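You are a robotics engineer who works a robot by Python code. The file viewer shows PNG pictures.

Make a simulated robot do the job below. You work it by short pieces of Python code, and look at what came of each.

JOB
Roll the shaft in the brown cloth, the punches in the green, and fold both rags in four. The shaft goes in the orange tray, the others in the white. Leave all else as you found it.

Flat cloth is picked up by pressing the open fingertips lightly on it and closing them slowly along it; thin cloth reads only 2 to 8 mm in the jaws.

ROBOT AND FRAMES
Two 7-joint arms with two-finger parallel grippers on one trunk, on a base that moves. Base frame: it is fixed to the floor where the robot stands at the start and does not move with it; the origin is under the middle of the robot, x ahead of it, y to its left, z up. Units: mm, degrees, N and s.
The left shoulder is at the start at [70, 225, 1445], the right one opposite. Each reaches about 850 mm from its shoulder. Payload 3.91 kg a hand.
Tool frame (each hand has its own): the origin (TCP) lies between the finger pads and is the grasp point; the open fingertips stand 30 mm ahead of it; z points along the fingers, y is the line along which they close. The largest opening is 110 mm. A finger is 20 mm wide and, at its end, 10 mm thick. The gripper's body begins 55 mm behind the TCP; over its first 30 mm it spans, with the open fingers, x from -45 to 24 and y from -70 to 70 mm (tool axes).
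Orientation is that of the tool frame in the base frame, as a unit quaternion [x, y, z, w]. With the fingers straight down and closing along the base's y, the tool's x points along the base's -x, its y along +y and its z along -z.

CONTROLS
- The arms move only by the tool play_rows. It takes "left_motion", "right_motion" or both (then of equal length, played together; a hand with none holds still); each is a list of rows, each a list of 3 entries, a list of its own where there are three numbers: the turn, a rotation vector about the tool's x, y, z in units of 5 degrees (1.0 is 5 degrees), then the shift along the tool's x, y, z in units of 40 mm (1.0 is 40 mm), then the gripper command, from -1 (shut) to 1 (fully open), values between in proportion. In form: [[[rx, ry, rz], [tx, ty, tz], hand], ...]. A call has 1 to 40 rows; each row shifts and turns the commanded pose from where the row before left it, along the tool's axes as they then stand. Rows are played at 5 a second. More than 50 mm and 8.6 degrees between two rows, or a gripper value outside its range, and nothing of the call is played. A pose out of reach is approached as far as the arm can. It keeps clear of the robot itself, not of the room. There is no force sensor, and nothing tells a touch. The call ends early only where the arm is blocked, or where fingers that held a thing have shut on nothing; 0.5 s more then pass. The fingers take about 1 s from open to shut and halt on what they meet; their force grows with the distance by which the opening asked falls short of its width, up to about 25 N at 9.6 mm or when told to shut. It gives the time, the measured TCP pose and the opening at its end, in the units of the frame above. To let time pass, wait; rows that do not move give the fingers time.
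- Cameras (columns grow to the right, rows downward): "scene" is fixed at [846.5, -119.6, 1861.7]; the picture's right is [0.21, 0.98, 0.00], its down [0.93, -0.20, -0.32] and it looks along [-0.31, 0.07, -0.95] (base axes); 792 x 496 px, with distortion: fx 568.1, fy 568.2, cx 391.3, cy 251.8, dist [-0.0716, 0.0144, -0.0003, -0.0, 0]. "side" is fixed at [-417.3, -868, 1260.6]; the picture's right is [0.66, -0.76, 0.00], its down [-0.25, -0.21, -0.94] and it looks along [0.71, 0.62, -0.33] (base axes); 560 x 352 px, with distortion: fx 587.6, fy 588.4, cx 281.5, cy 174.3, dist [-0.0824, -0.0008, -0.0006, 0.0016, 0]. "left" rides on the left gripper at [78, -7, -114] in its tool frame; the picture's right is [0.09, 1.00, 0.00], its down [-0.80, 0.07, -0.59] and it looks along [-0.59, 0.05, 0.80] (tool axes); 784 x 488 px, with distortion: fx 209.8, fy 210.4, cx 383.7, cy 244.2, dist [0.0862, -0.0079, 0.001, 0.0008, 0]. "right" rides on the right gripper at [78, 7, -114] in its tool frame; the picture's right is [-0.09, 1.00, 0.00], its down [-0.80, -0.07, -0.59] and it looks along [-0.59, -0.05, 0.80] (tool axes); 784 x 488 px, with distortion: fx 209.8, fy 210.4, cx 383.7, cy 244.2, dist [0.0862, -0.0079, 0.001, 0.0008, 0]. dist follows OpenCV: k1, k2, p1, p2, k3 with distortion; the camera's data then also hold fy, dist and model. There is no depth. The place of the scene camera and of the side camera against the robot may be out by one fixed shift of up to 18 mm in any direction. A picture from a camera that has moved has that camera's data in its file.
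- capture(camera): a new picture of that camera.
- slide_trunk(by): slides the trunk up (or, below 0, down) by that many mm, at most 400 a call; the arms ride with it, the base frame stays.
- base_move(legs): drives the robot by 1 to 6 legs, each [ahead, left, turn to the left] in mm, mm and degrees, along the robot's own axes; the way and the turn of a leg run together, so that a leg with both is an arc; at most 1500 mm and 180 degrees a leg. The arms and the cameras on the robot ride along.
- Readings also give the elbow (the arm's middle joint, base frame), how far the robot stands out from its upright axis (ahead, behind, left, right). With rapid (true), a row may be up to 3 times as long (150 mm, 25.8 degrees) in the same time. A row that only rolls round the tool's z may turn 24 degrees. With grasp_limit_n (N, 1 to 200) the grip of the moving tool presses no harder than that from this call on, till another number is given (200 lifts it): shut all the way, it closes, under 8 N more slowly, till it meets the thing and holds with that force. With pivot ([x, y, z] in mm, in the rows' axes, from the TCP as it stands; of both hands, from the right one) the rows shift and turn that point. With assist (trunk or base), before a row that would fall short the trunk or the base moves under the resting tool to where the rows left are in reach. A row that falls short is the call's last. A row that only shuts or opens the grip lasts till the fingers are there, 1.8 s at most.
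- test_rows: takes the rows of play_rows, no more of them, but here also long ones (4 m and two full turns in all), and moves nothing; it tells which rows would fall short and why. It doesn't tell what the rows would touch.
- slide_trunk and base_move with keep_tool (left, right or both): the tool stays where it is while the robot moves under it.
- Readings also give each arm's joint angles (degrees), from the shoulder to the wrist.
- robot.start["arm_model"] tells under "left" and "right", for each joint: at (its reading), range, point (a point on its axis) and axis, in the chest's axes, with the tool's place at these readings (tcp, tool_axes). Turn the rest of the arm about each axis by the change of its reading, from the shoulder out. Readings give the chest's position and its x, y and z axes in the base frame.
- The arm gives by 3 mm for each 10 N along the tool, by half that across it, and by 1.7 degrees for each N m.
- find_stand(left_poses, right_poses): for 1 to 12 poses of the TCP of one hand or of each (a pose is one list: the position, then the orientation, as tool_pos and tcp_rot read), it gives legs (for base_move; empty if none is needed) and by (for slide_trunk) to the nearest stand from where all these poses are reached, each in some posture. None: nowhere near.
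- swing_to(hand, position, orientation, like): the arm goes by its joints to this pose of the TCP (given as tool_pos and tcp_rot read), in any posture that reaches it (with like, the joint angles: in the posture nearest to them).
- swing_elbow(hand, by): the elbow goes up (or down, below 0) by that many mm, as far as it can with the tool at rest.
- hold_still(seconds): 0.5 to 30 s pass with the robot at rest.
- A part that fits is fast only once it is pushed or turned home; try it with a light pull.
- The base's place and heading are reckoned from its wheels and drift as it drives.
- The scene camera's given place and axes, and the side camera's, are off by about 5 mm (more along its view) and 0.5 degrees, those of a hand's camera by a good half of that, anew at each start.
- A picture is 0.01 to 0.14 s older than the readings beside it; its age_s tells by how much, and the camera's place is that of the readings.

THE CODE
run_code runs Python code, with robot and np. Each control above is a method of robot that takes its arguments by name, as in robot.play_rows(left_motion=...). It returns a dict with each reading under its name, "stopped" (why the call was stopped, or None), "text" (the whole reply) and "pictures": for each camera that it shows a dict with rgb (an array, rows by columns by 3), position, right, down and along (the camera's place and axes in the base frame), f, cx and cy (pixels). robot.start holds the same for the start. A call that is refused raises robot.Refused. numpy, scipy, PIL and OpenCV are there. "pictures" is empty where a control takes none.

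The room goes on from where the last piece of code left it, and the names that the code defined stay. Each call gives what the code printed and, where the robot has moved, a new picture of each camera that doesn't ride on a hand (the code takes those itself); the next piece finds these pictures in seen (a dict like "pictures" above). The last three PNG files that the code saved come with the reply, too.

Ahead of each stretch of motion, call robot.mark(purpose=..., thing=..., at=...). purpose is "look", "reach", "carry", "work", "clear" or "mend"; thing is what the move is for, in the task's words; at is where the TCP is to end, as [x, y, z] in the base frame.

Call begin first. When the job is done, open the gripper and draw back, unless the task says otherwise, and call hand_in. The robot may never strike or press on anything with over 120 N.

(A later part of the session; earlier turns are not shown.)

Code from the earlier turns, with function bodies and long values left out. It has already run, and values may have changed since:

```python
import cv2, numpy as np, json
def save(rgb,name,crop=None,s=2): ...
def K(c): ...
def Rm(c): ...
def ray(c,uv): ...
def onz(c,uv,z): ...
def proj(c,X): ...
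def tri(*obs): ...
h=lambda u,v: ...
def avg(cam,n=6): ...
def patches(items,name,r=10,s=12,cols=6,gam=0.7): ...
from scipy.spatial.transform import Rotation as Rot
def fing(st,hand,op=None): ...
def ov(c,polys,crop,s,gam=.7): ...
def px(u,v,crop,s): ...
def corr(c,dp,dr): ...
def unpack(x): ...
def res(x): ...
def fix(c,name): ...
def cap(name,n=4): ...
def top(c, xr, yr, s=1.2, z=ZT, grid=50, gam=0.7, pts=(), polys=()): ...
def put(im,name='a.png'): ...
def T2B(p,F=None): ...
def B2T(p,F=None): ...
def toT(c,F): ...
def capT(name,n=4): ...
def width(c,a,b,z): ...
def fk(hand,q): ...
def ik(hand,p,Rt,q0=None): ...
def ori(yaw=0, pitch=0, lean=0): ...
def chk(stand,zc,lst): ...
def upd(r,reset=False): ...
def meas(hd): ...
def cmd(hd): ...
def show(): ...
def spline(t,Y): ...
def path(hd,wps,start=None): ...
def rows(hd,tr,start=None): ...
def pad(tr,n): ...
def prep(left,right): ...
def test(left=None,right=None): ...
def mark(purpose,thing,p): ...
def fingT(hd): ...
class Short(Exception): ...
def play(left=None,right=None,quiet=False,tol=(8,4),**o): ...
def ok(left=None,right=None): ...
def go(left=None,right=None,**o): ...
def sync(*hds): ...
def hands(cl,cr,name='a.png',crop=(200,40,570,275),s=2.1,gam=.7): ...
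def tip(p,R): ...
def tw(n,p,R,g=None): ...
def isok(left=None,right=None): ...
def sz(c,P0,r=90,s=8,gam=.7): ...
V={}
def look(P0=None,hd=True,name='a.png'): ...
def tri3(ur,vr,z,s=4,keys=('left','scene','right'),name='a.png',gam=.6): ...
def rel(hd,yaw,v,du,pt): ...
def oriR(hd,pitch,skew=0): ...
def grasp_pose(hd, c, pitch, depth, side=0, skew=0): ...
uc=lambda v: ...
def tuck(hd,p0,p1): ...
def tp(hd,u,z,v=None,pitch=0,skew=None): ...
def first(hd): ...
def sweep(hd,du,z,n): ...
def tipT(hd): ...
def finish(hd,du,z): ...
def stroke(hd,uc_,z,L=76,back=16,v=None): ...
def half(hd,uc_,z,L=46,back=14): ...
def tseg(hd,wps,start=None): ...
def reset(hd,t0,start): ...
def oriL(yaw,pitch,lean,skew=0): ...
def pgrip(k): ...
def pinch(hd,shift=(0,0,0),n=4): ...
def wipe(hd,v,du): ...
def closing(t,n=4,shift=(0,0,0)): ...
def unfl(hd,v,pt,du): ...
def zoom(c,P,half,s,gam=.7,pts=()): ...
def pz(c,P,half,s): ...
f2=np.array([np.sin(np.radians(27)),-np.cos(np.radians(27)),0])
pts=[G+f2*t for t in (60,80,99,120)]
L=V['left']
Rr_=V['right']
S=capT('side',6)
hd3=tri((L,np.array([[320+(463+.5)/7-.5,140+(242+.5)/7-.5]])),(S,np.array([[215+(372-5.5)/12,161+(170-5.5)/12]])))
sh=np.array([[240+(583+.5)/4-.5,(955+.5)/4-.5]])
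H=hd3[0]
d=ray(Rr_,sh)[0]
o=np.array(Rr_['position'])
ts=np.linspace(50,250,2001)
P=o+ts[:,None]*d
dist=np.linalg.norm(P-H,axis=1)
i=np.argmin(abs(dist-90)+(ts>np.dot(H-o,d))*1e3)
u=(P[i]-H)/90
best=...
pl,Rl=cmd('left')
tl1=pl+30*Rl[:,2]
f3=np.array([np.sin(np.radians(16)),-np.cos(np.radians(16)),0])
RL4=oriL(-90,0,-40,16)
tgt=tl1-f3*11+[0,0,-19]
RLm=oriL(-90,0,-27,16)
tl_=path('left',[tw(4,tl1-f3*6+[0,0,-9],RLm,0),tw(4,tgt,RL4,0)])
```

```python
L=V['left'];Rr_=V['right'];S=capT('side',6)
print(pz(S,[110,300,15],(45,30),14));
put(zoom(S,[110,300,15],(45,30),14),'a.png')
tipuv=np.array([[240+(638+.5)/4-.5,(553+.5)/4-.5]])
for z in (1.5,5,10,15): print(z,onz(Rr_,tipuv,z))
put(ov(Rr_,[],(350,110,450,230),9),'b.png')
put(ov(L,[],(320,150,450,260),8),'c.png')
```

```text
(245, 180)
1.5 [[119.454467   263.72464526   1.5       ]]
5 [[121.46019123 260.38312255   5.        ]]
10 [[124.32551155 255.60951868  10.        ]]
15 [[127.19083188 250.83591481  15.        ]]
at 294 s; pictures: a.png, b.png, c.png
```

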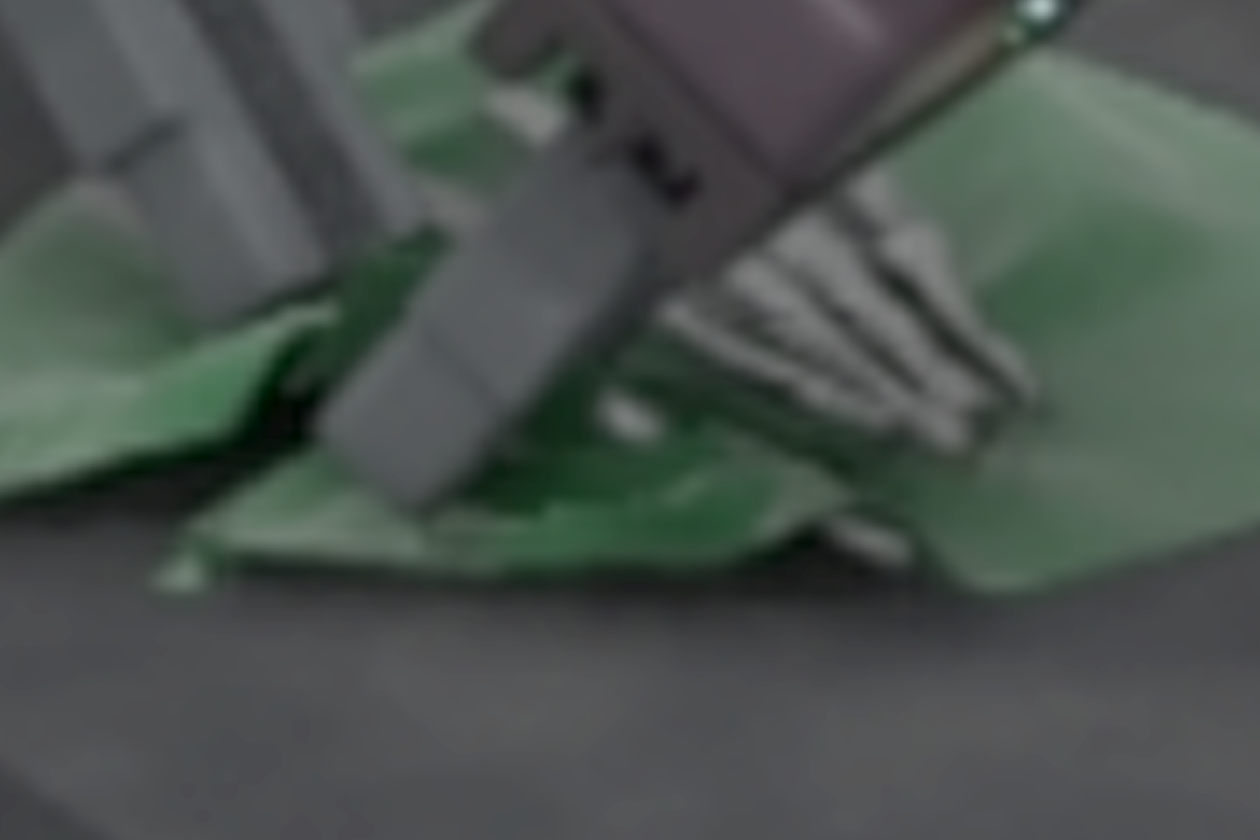

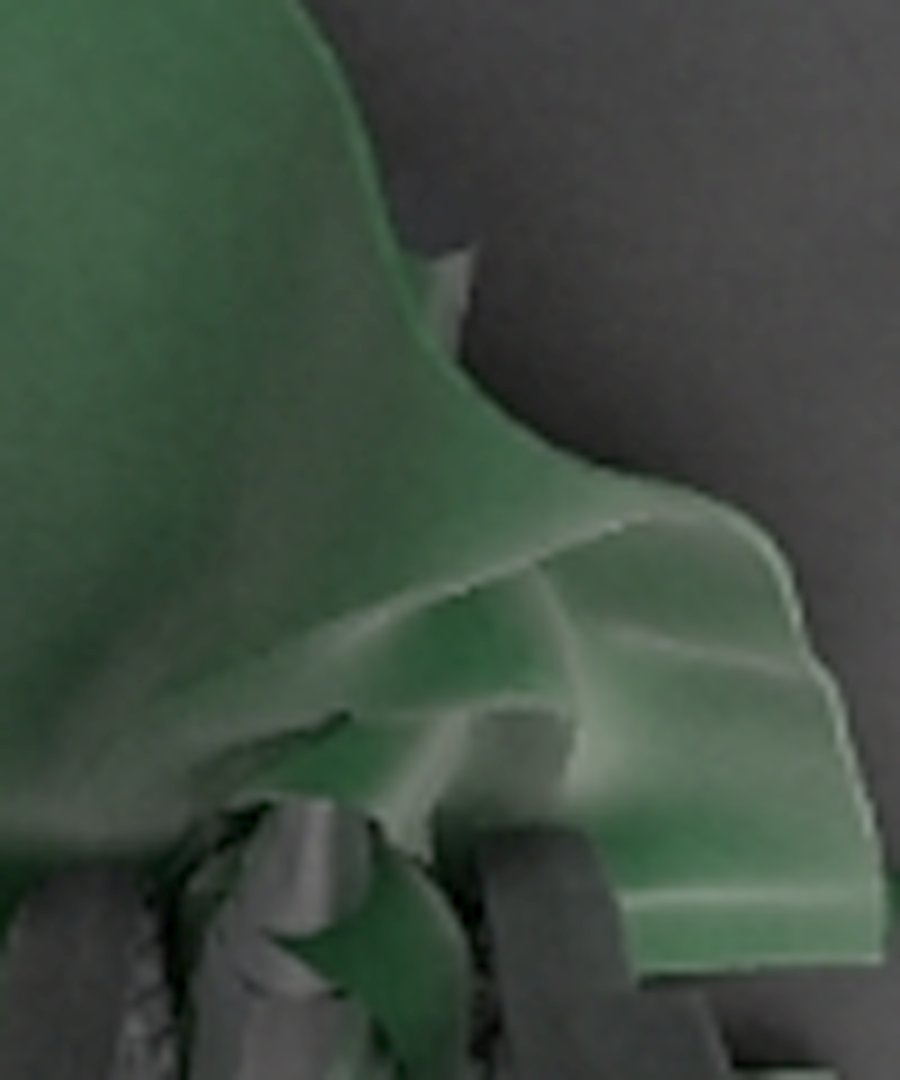

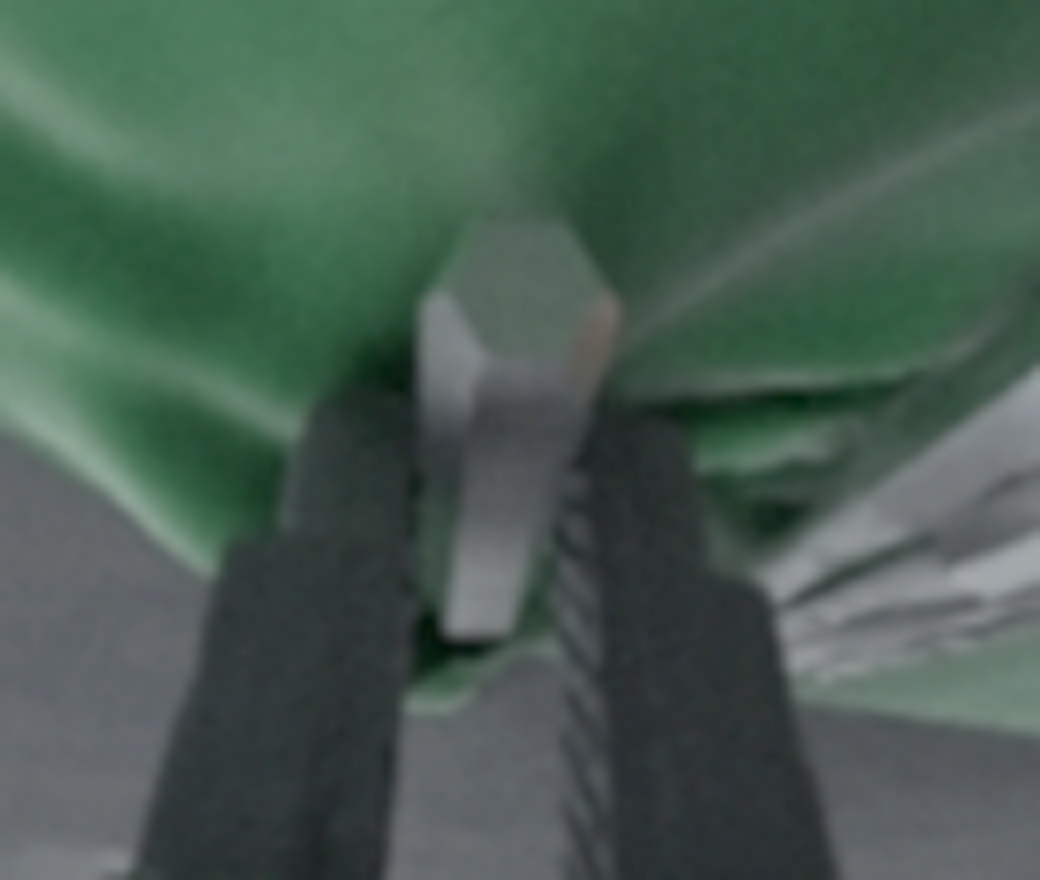

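```python
T=tri((Rr_,tipuv),(S,np.array([[245+(905-6.5)/14,180+(552-6.5)/14]])));print(T)
shuv=np.array([[350+(275+.5)/9-.5,110+(950+.5)/9-.5]])
d=ray(Rr_,shuv)[0];o=np.array(Rr_['position']);P=o+ts[:,None]*d;dist=np.linalg.norm(P-T[0],axis=1)
i=np.argmin(abs(dist-60)+(ts<np.dot(T[0]-o,d))*1e3);print('shoulder',P[i]);print('head',T[0]+(P[i]-T[0])*2.5)
print(proj(L,np.array([T[0]+(P[i]-T[0])*2.5])),320+520/8,150+285/8)
```

```text
(array([123.8, 256.5,   8.8]), [0.2, 0.2])
shoulder [109.15884742 314.22321488  15.96762611]
head [ 87.19711855 400.8080372   26.71906528]
[[393.92358067 186.76928465]] 385.0 185.625
at 294 s; pictures: none, as the robot has not moved
```

```python
pl,Rl=cmd('left');tl1=pl+30*Rl[:,2];pr,Rr=cmd('right');print(tl1)
tr_=path('right',[(3,pr+[1,-3,14],None,None),(4,pr+[8,-32,52],oriL(90,0,30,20),None),(5,None,None,None)])
RL5=oriL(-90,0,-46,3)
tl_=path('left',[(5,None,None,None),tw(7,tl1+[-4,-1,12],RL5,0)])
mark('mend','punches',tl_[-1][0])
go(left=tl_,right=tr_,tol=(10,4))
look([100,340,15])
put(ov(V['right'],[],(240,60,540,280),4),'c.png')
```

```text
[ 96.4052719  353.04428756  20.1275401 ]
rows 12 took 3.1
t 297.0 stopped None chest z 1337.5
left [ 91.3 374.7  54.2] -cmd [0.  1.1 1.2] [-0.1  0.4 -0. ] open 13.1 q [61, 7, -124, 94, -4, -20, 66] elb [153. 806. 383.]
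right [114.2 285.5  81.1] -cmd [ 0.5 -0.8 -0.1] [ 0.2 -0.2  0.2] open 26.0 q [50, 78, -91, 109, -51, 10, 4] elb [-43.  47. 485.]
at 299 s; pictures: scene, side, a.png, c.png
```

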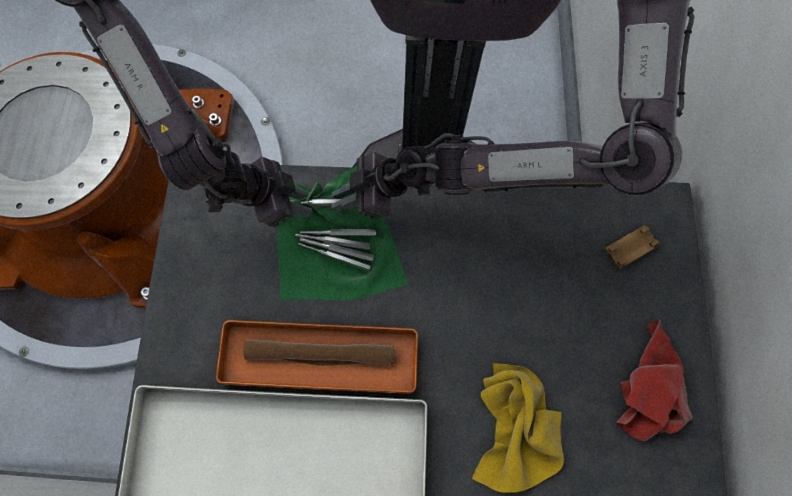

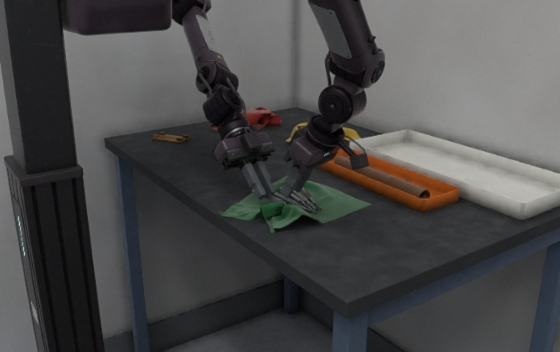

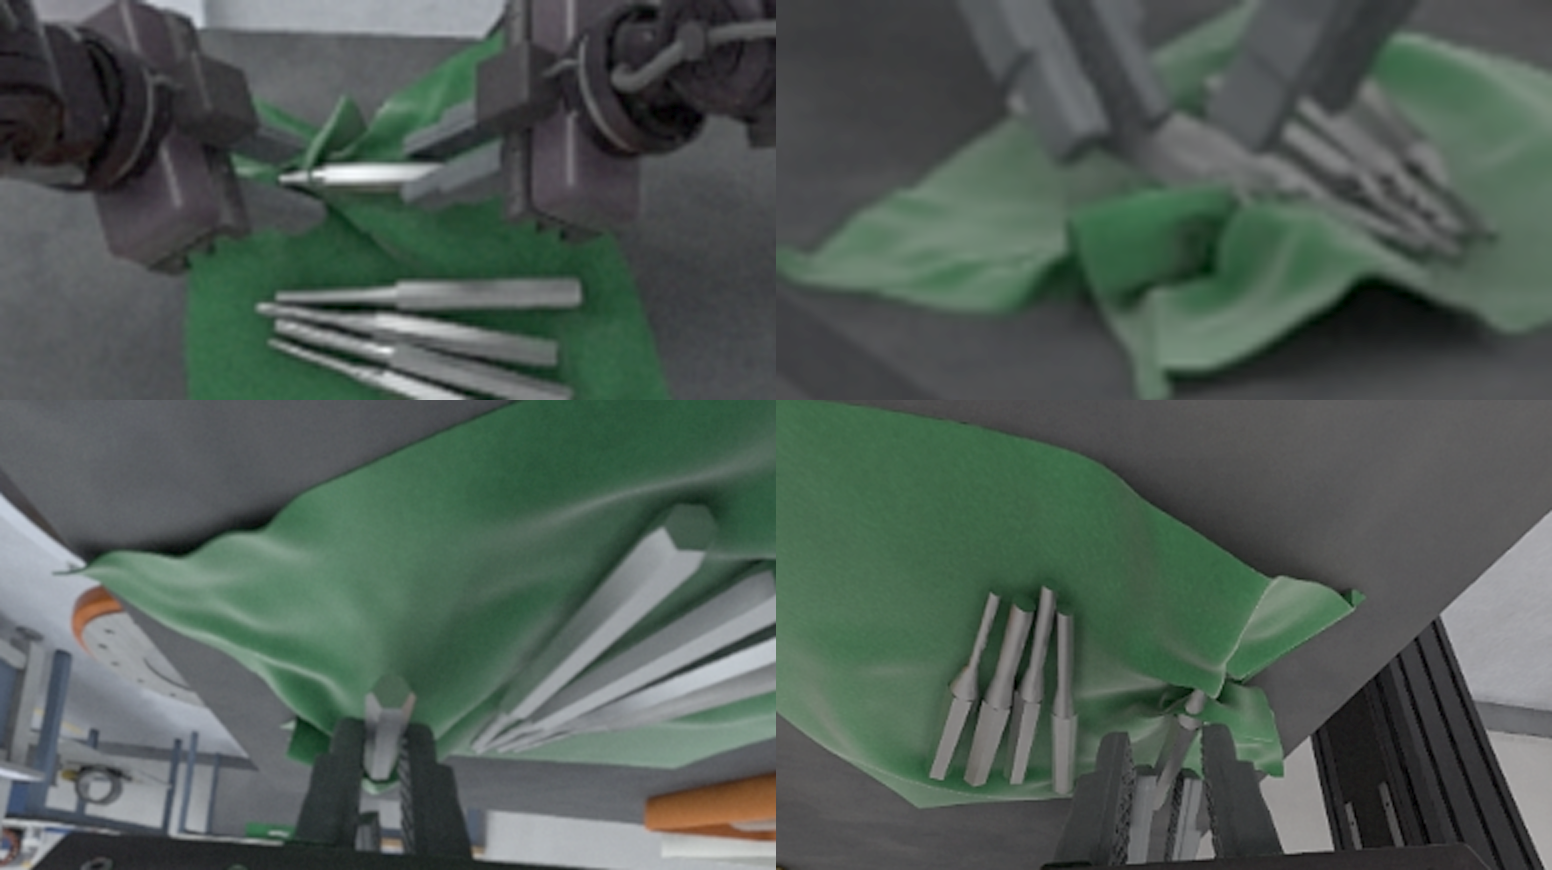

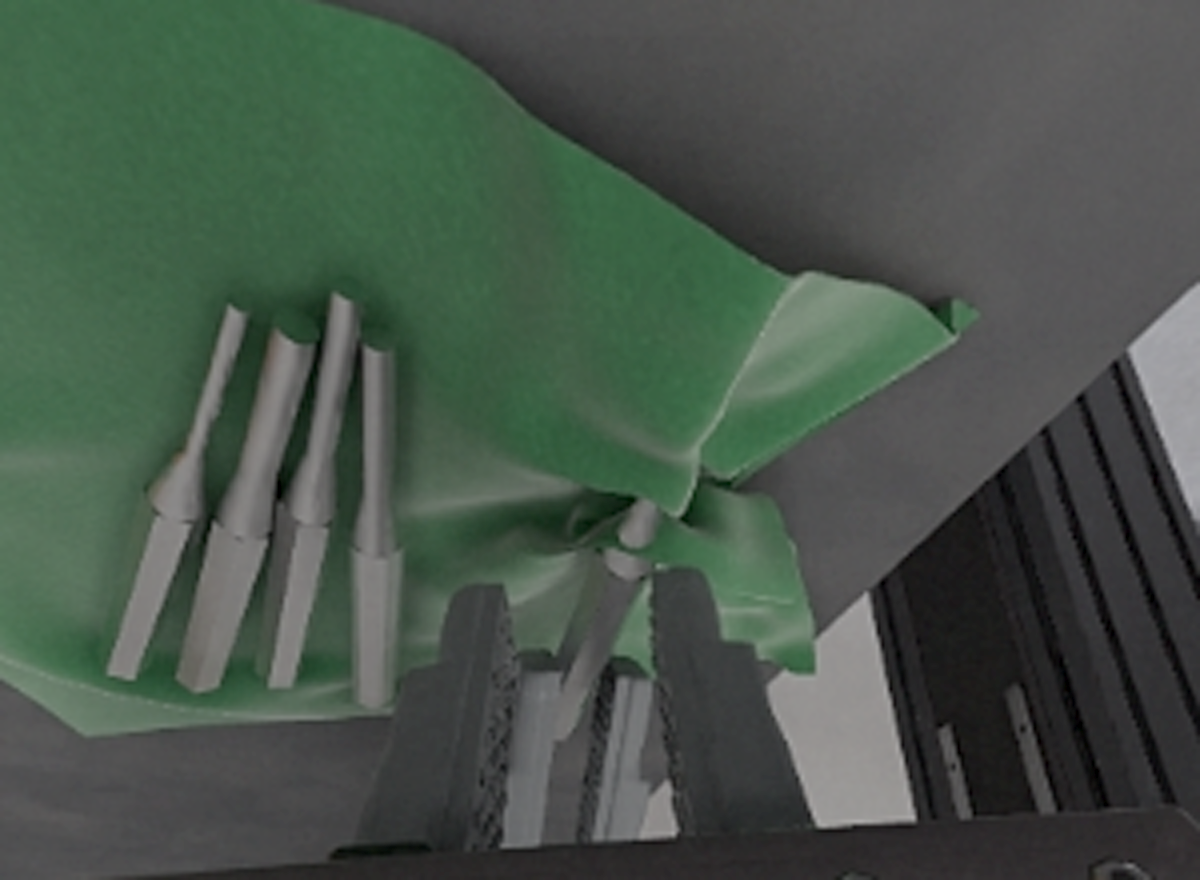

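```python
pl,Rl=cmd('left');tl1=pl+30*Rl[:,2];print(tl1)
f4=np.array([np.sin(np.radians(3)),-np.cos(np.radians(3)),0])
RL6=oriL(-90,0,-45,3)
A=np.array([tl1[0]+4,tl1[1],10.0])
tl_=path('left',[tw(4,A,RL6,0),tw(2,A-f4*3,RL6,19),tw(4,A-f4*21+[0,0,0.3],RL6,19)])
mark('mend','punches',tl_[-1][0])
go(left=tl_,tol=(10,4))
look([100,340,15])
put(ov(V['right'],[],(240,60,540,280),4),'c.png')
put(ov(V['left'],[],(300,130,470,270),6),'b.png')
```

```text
[ 92.4052719  352.04428756  32.1275401 ]
rows 10 took 5.2
t 302.2 stopped None chest z 1337.9
left [ 93.5 394.5  33.6] -cmd [-0.7  0.3  2.1] [-0.3  0.1 -0.1] open 19.1 q [60, 9, -127, 92, -1, -18, 64] elb [149. 816. 379.]
right [114.3 285.3  81.1] -cmd [ 0.5 -1.  -0.1] [ 0.2 -0.2  0.2] open 26.0 q [50, 78, -91, 109, -51, 10, 4] elb [-43.  47. 486.]
at 302 s; pictures: scene, side, a.png, c.png, b.png
```

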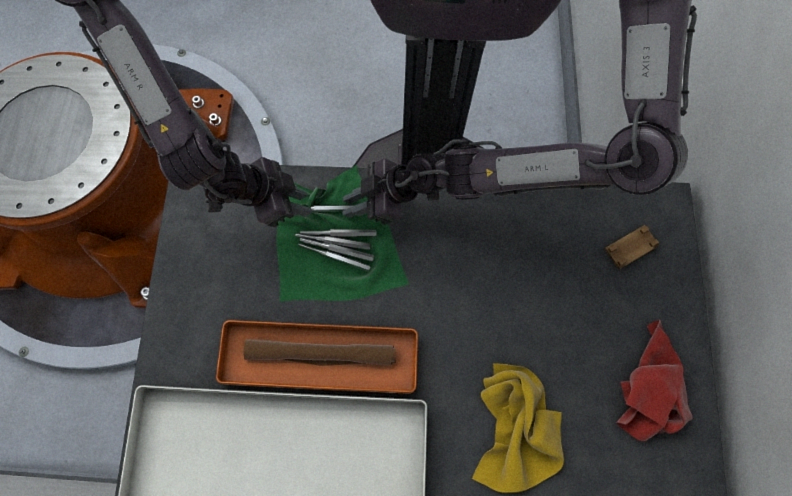

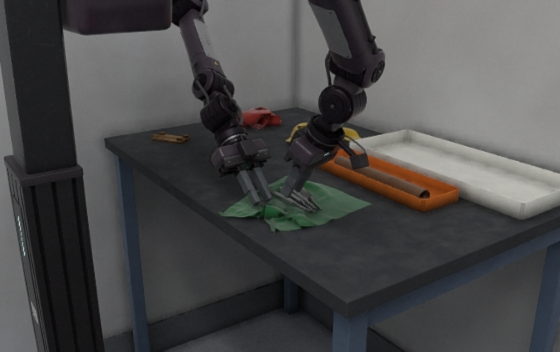

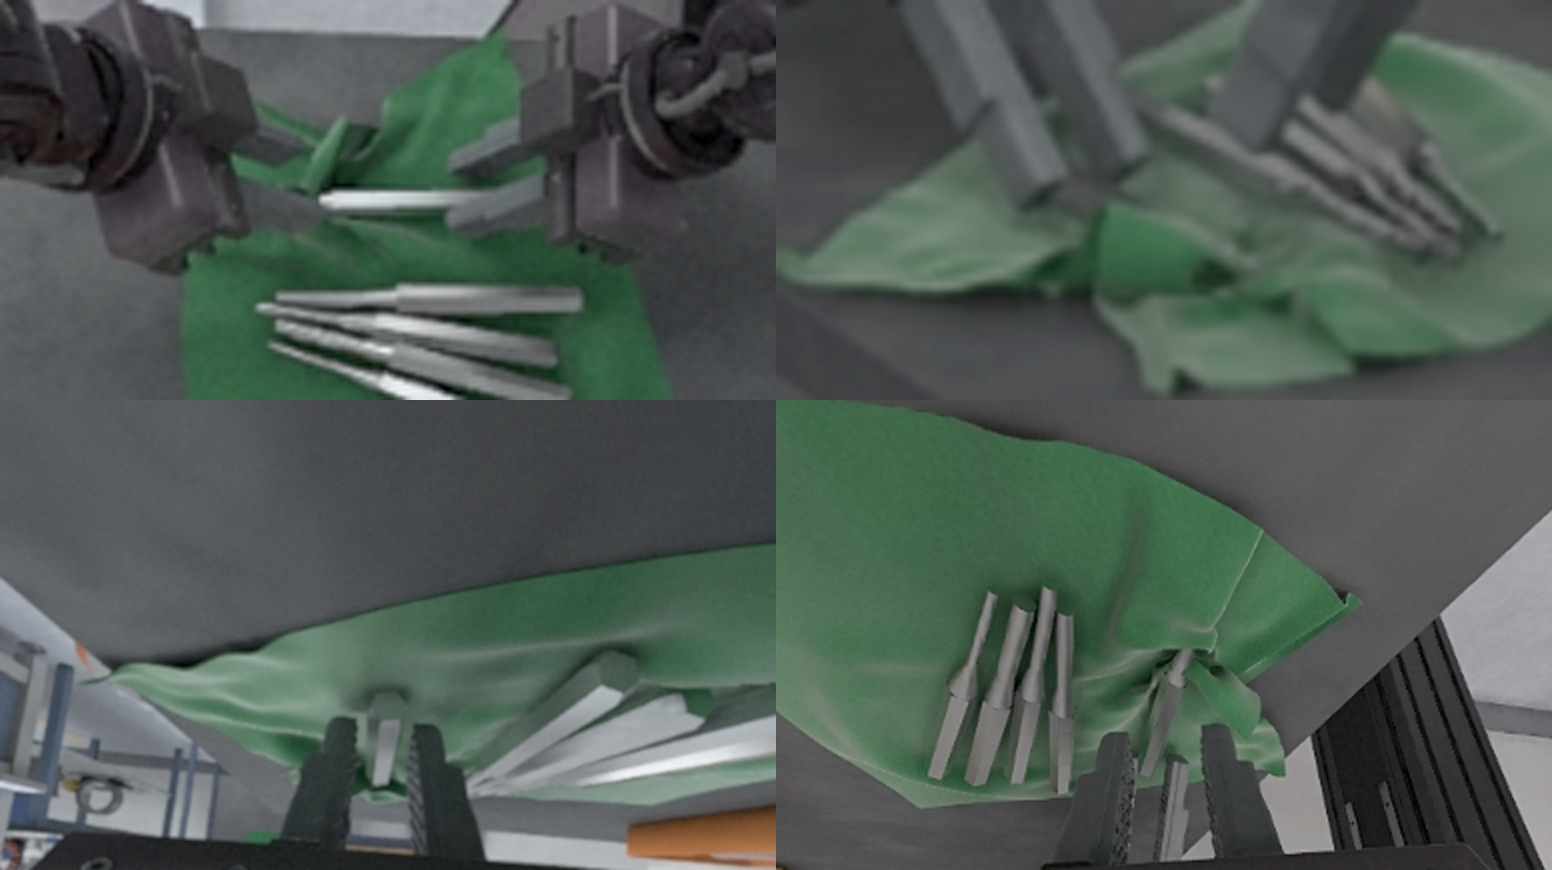

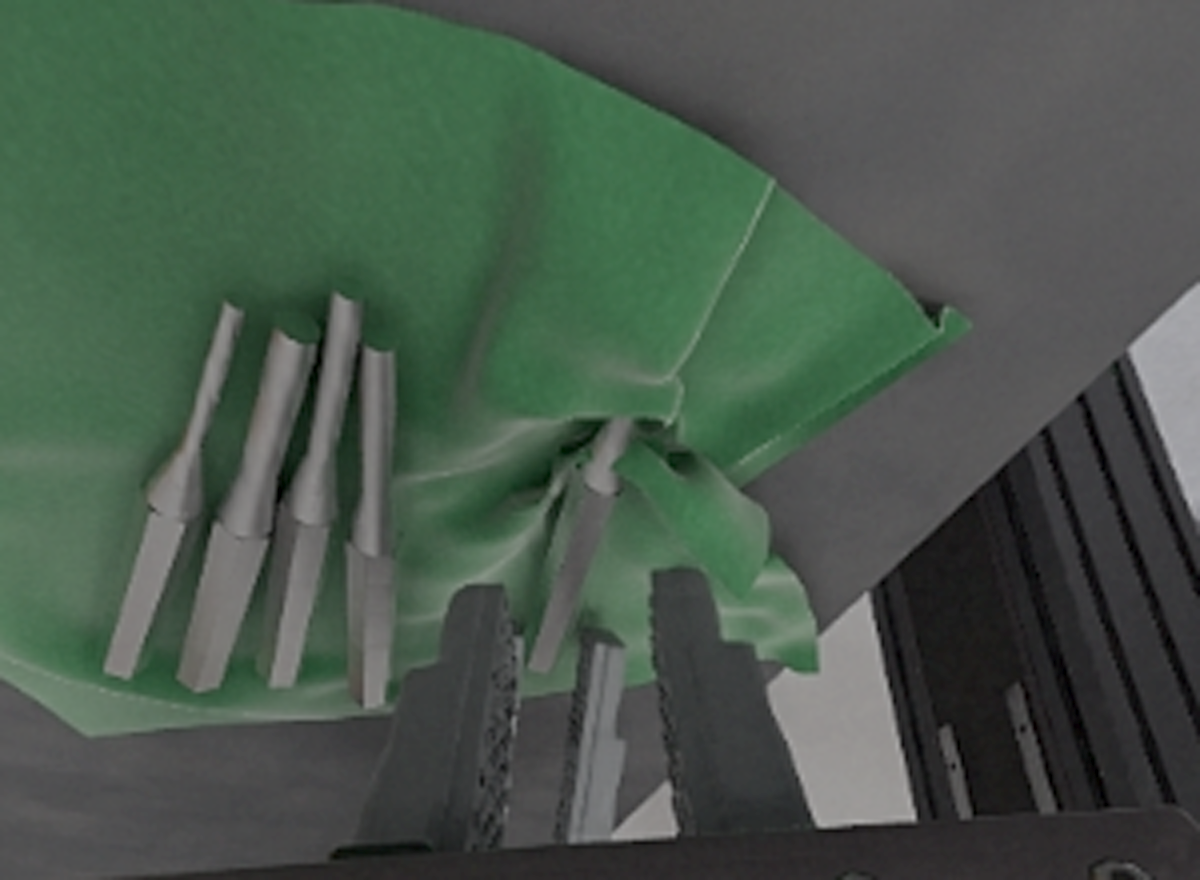

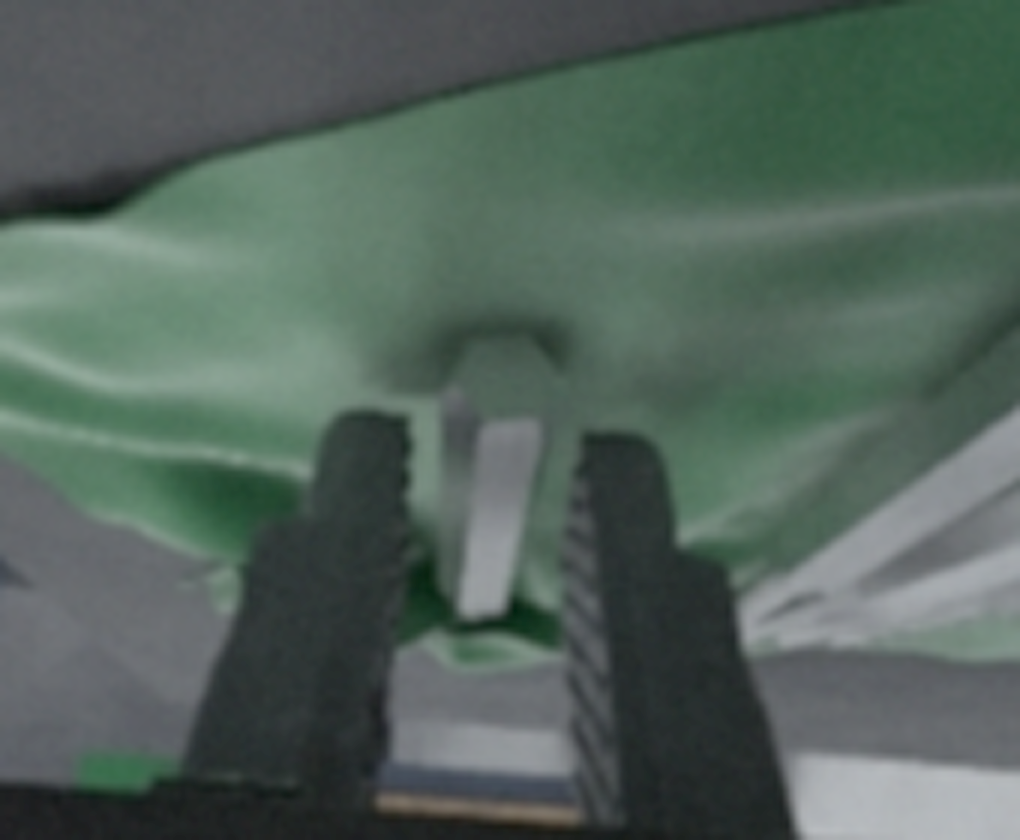

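```python
put(np.hstack([top(V['scene'],(0,200),(220,440),3.6,z=8,grid=20),top(V['right'],(0,200),(220,440),3.6,z=8,grid=20)]),'b.png')
print(meas('left')[0]+30*meas('left')[1][:,2])
```

```text
[ 94.53887344 373.22045776  12.51322143]
at 302 s; pictures: b.png
```

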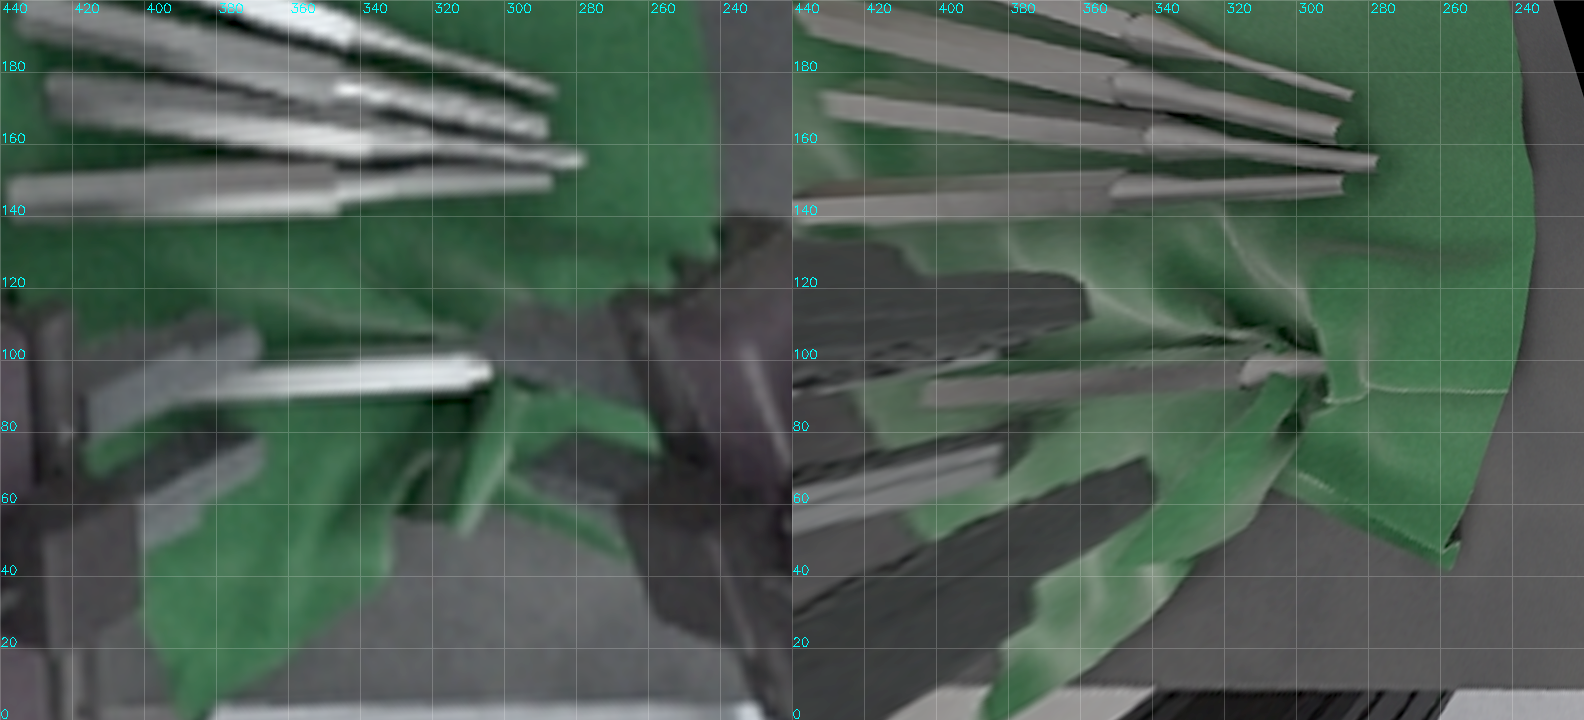

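```python
pl,Rl=cmd('left');tl1=pl+30*Rl[:,2];print(tl1)
g=np.array([94.6,371,8.6])
tl_=path('left',[tw(2,g,RL6,18)])
tl_+=closing(tl_,2,(0,4.5,0))
def rotabout(pose,P,axis,deg,shift=(0,0,0)):
    Q=Rot.from_rotvec(np.radians(deg)*np.array(axis)/np.linalg.norm(axis)).as_matrix()
    return (P+Q@(pose[0]-P)+np.array(shift,float),Q@pose[1],pose[2])
T=np.array([101.5,252,6.7])
side=np.array([np.cos(np.radians(3)),np.sin(np.radians(3)),0])
base=tl_[-1]
ss=lambda x:x*x*(3-2*x)
tilt=[rotabout(base,T,side,38*ss(i/9),(0,0,-4.5*ss(i/9))) for i in range(1,10)]
print(tilt[-1][0]+30*tilt[-1][1][:,2])
T2=T+[0,0,-4.5]
aa=Rot.from_rotvec(np.radians(38)*side).apply(-f4)
print(aa)
for s1,s2 in ((35,-35),(25,-45),(45,-25),(20,-30)):
    sp=[rotabout(tilt[-1],T2,aa,s1*ss(i/7)) for i in range(1,8)]+[rotabout(tilt[-1],T2,aa,s1+(s2-s1)*ss(i/13)) for i in range(1,14)]
    print(s1,s2,isok(tl_+tilt,None),isok(tl_+tilt+sp,None))
```

```text
[ 95.30621682 373.01550779  10.3       ]
[ 96.03353953 348.14643637  79.84953692]
[-0.0412413   0.78693081  0.61566148]
35 -35 True False
25 -45 True False
45 -25 True False
20 -30 True False
at 302 s; pictures: scene, side
```

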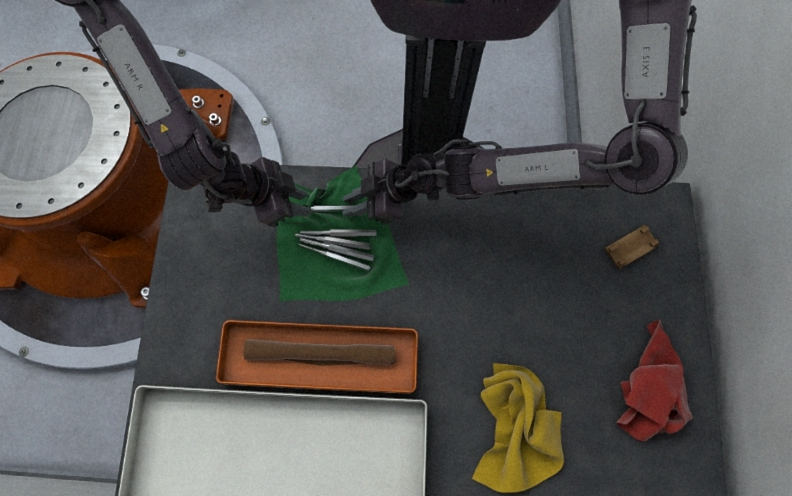

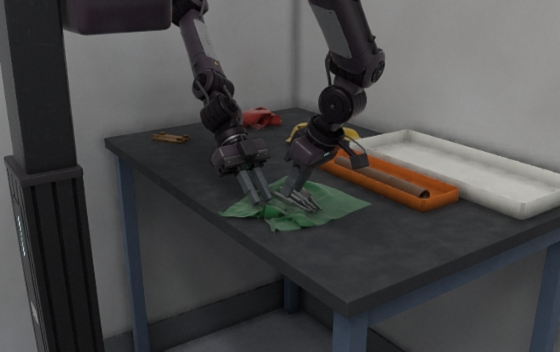

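```python
Rb=oriL(90,0,22,8)
trb=path('right',[tw(6,[112,252,62],Rb,26)])
for tl_deg in (30,38):
    tilt=[rotabout(base,T,side,tl_deg*ss(i/9),(0,0,-4.5*ss(i/9))) for i in range(1,10)]
    aa=Rot.from_rotvec(np.radians(tl_deg)*side).apply(-f4)
    res=[]
    for s1 in (-70,-50,-30,-15,15,30,50,70):
        sp=[rotabout(tilt[-1],T2,aa,s1*i/12) for i in range(1,13)]
        a=tl_+tilt+sp
        res.append((s1,isok(a,pad(trb,len(a)))))
    print(tl_deg,res)
```

```text
30 [(-70, False), (-50, True), (-30, True), (-15, True), (15, True), (30, True), (50, True), (70, True)]
38 [(-70, False), (-50, False), (-30, True), (-15, True), (15, True), (30, True), (50, True), (70, True)]
at 302 s; pictures: scene, side
```

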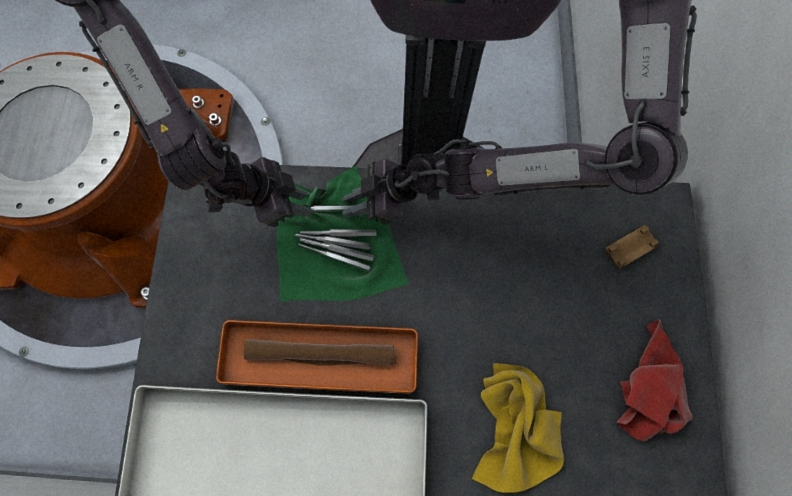

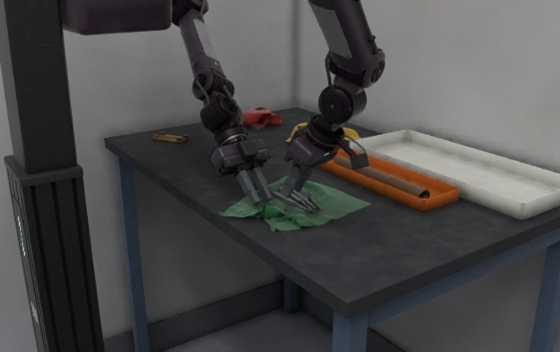

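```python
tl_deg=36
tilt=[rotabout(base,T,side,tl_deg*ss(i/9),(0,0,-4.5*ss(i/9))) for i in range(1,10)]
aa=Rot.from_rotvec(np.radians(tl_deg)*side).apply(-f4)
a=tl_+tilt
mark('mend','punches',a[-1][0])
go(left=a,right=pad(trb,len(a)),tol=(10,4))
look([100,320,15])
put(ov(V['right'],[],(240,60,540,280),4),'c.png')
```

```text
rows 14 took 3.0
t 305.2 stopped None chest z 1337.9
left [ 95.4 357.1 108.4] -cmd [-0.3  1.6  2.3] [-0.3  0.3  0.1] open 13.1 q [71, -18, -107, 80, -66, -18, 99] elb [157. 673. 442.]
right [114.2 239.7  89.8] -cmd [ 0.7 -1.2 -0. ] [0.  0.1 0.2] open 26.0 q [49, 86, -90, 113, -47, 4, 12] elb [-75.  38. 512.]
at 306 s; pictures: scene, side, a.png, c.png
```

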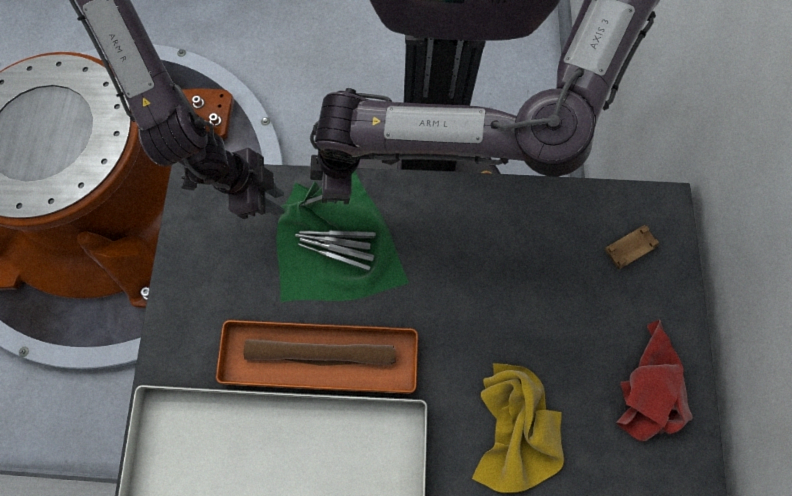

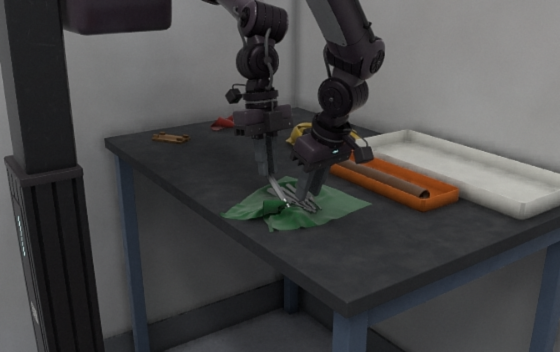

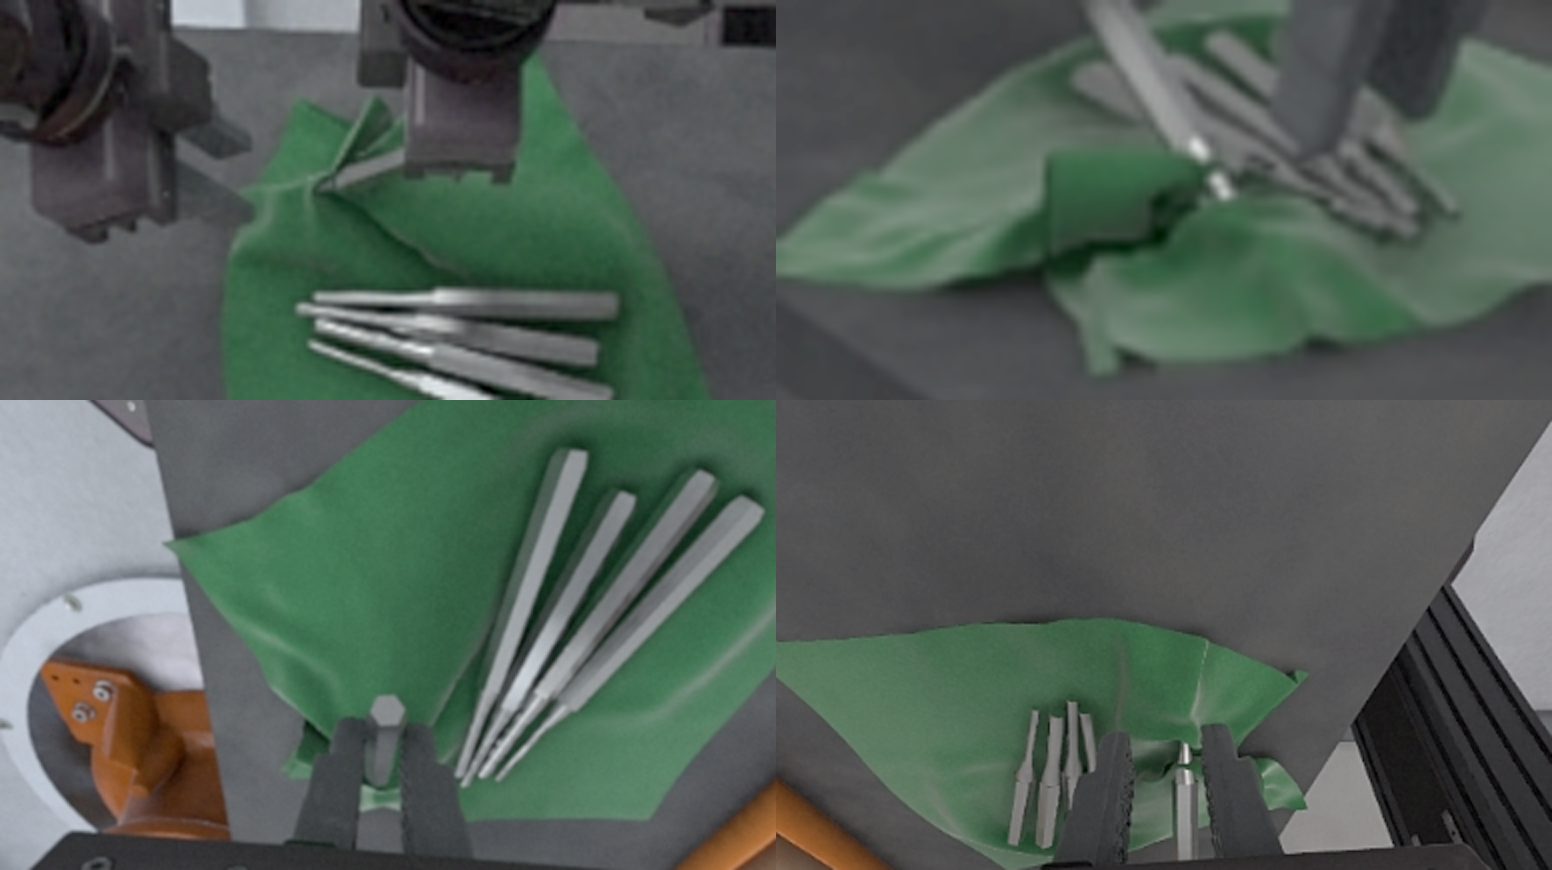

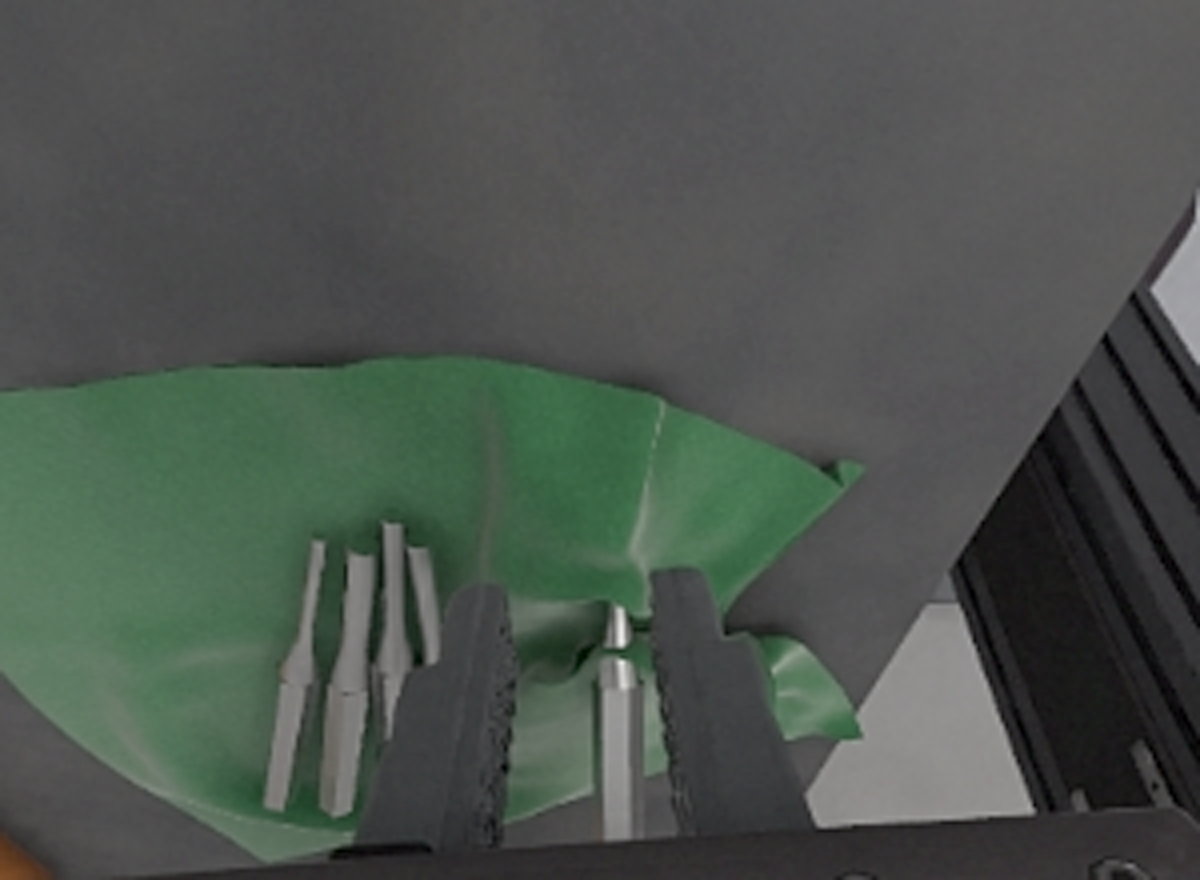

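```python
cur=(*cmd('left'),0)
T2a=T2+[0,0,0]
sp=[rotabout(cur,T2a,aa,70*ss(i/14)) for i in range(1,15)]
mark('mend','punches',sp[-1][0])
go(left=sp,tol=(10,4))
look([100,320,15])
put(ov(V['right'],[],(300,130,480,280),6),'c.png')
```

```text
rows 14 took 3.8
t 309.0 stopped None chest z 1337.3
left [117.6 366.   95.8] -cmd [0.4 0.7 1.7] [-0.  -0.  -0.1] open 13.1 q [55, -10, -90, 51, -70, 23, 107] elb [136. 716. 371.]
right [114.3 239.9  89.9] -cmd [ 0.7 -0.9  0.1] [0.  0.1 0.2] open 26.0 q [49, 86, -90, 113, -47, 4, 12] elb [-76.  38. 512.]
at 309 s; pictures: scene, side, a.png, c.png
```

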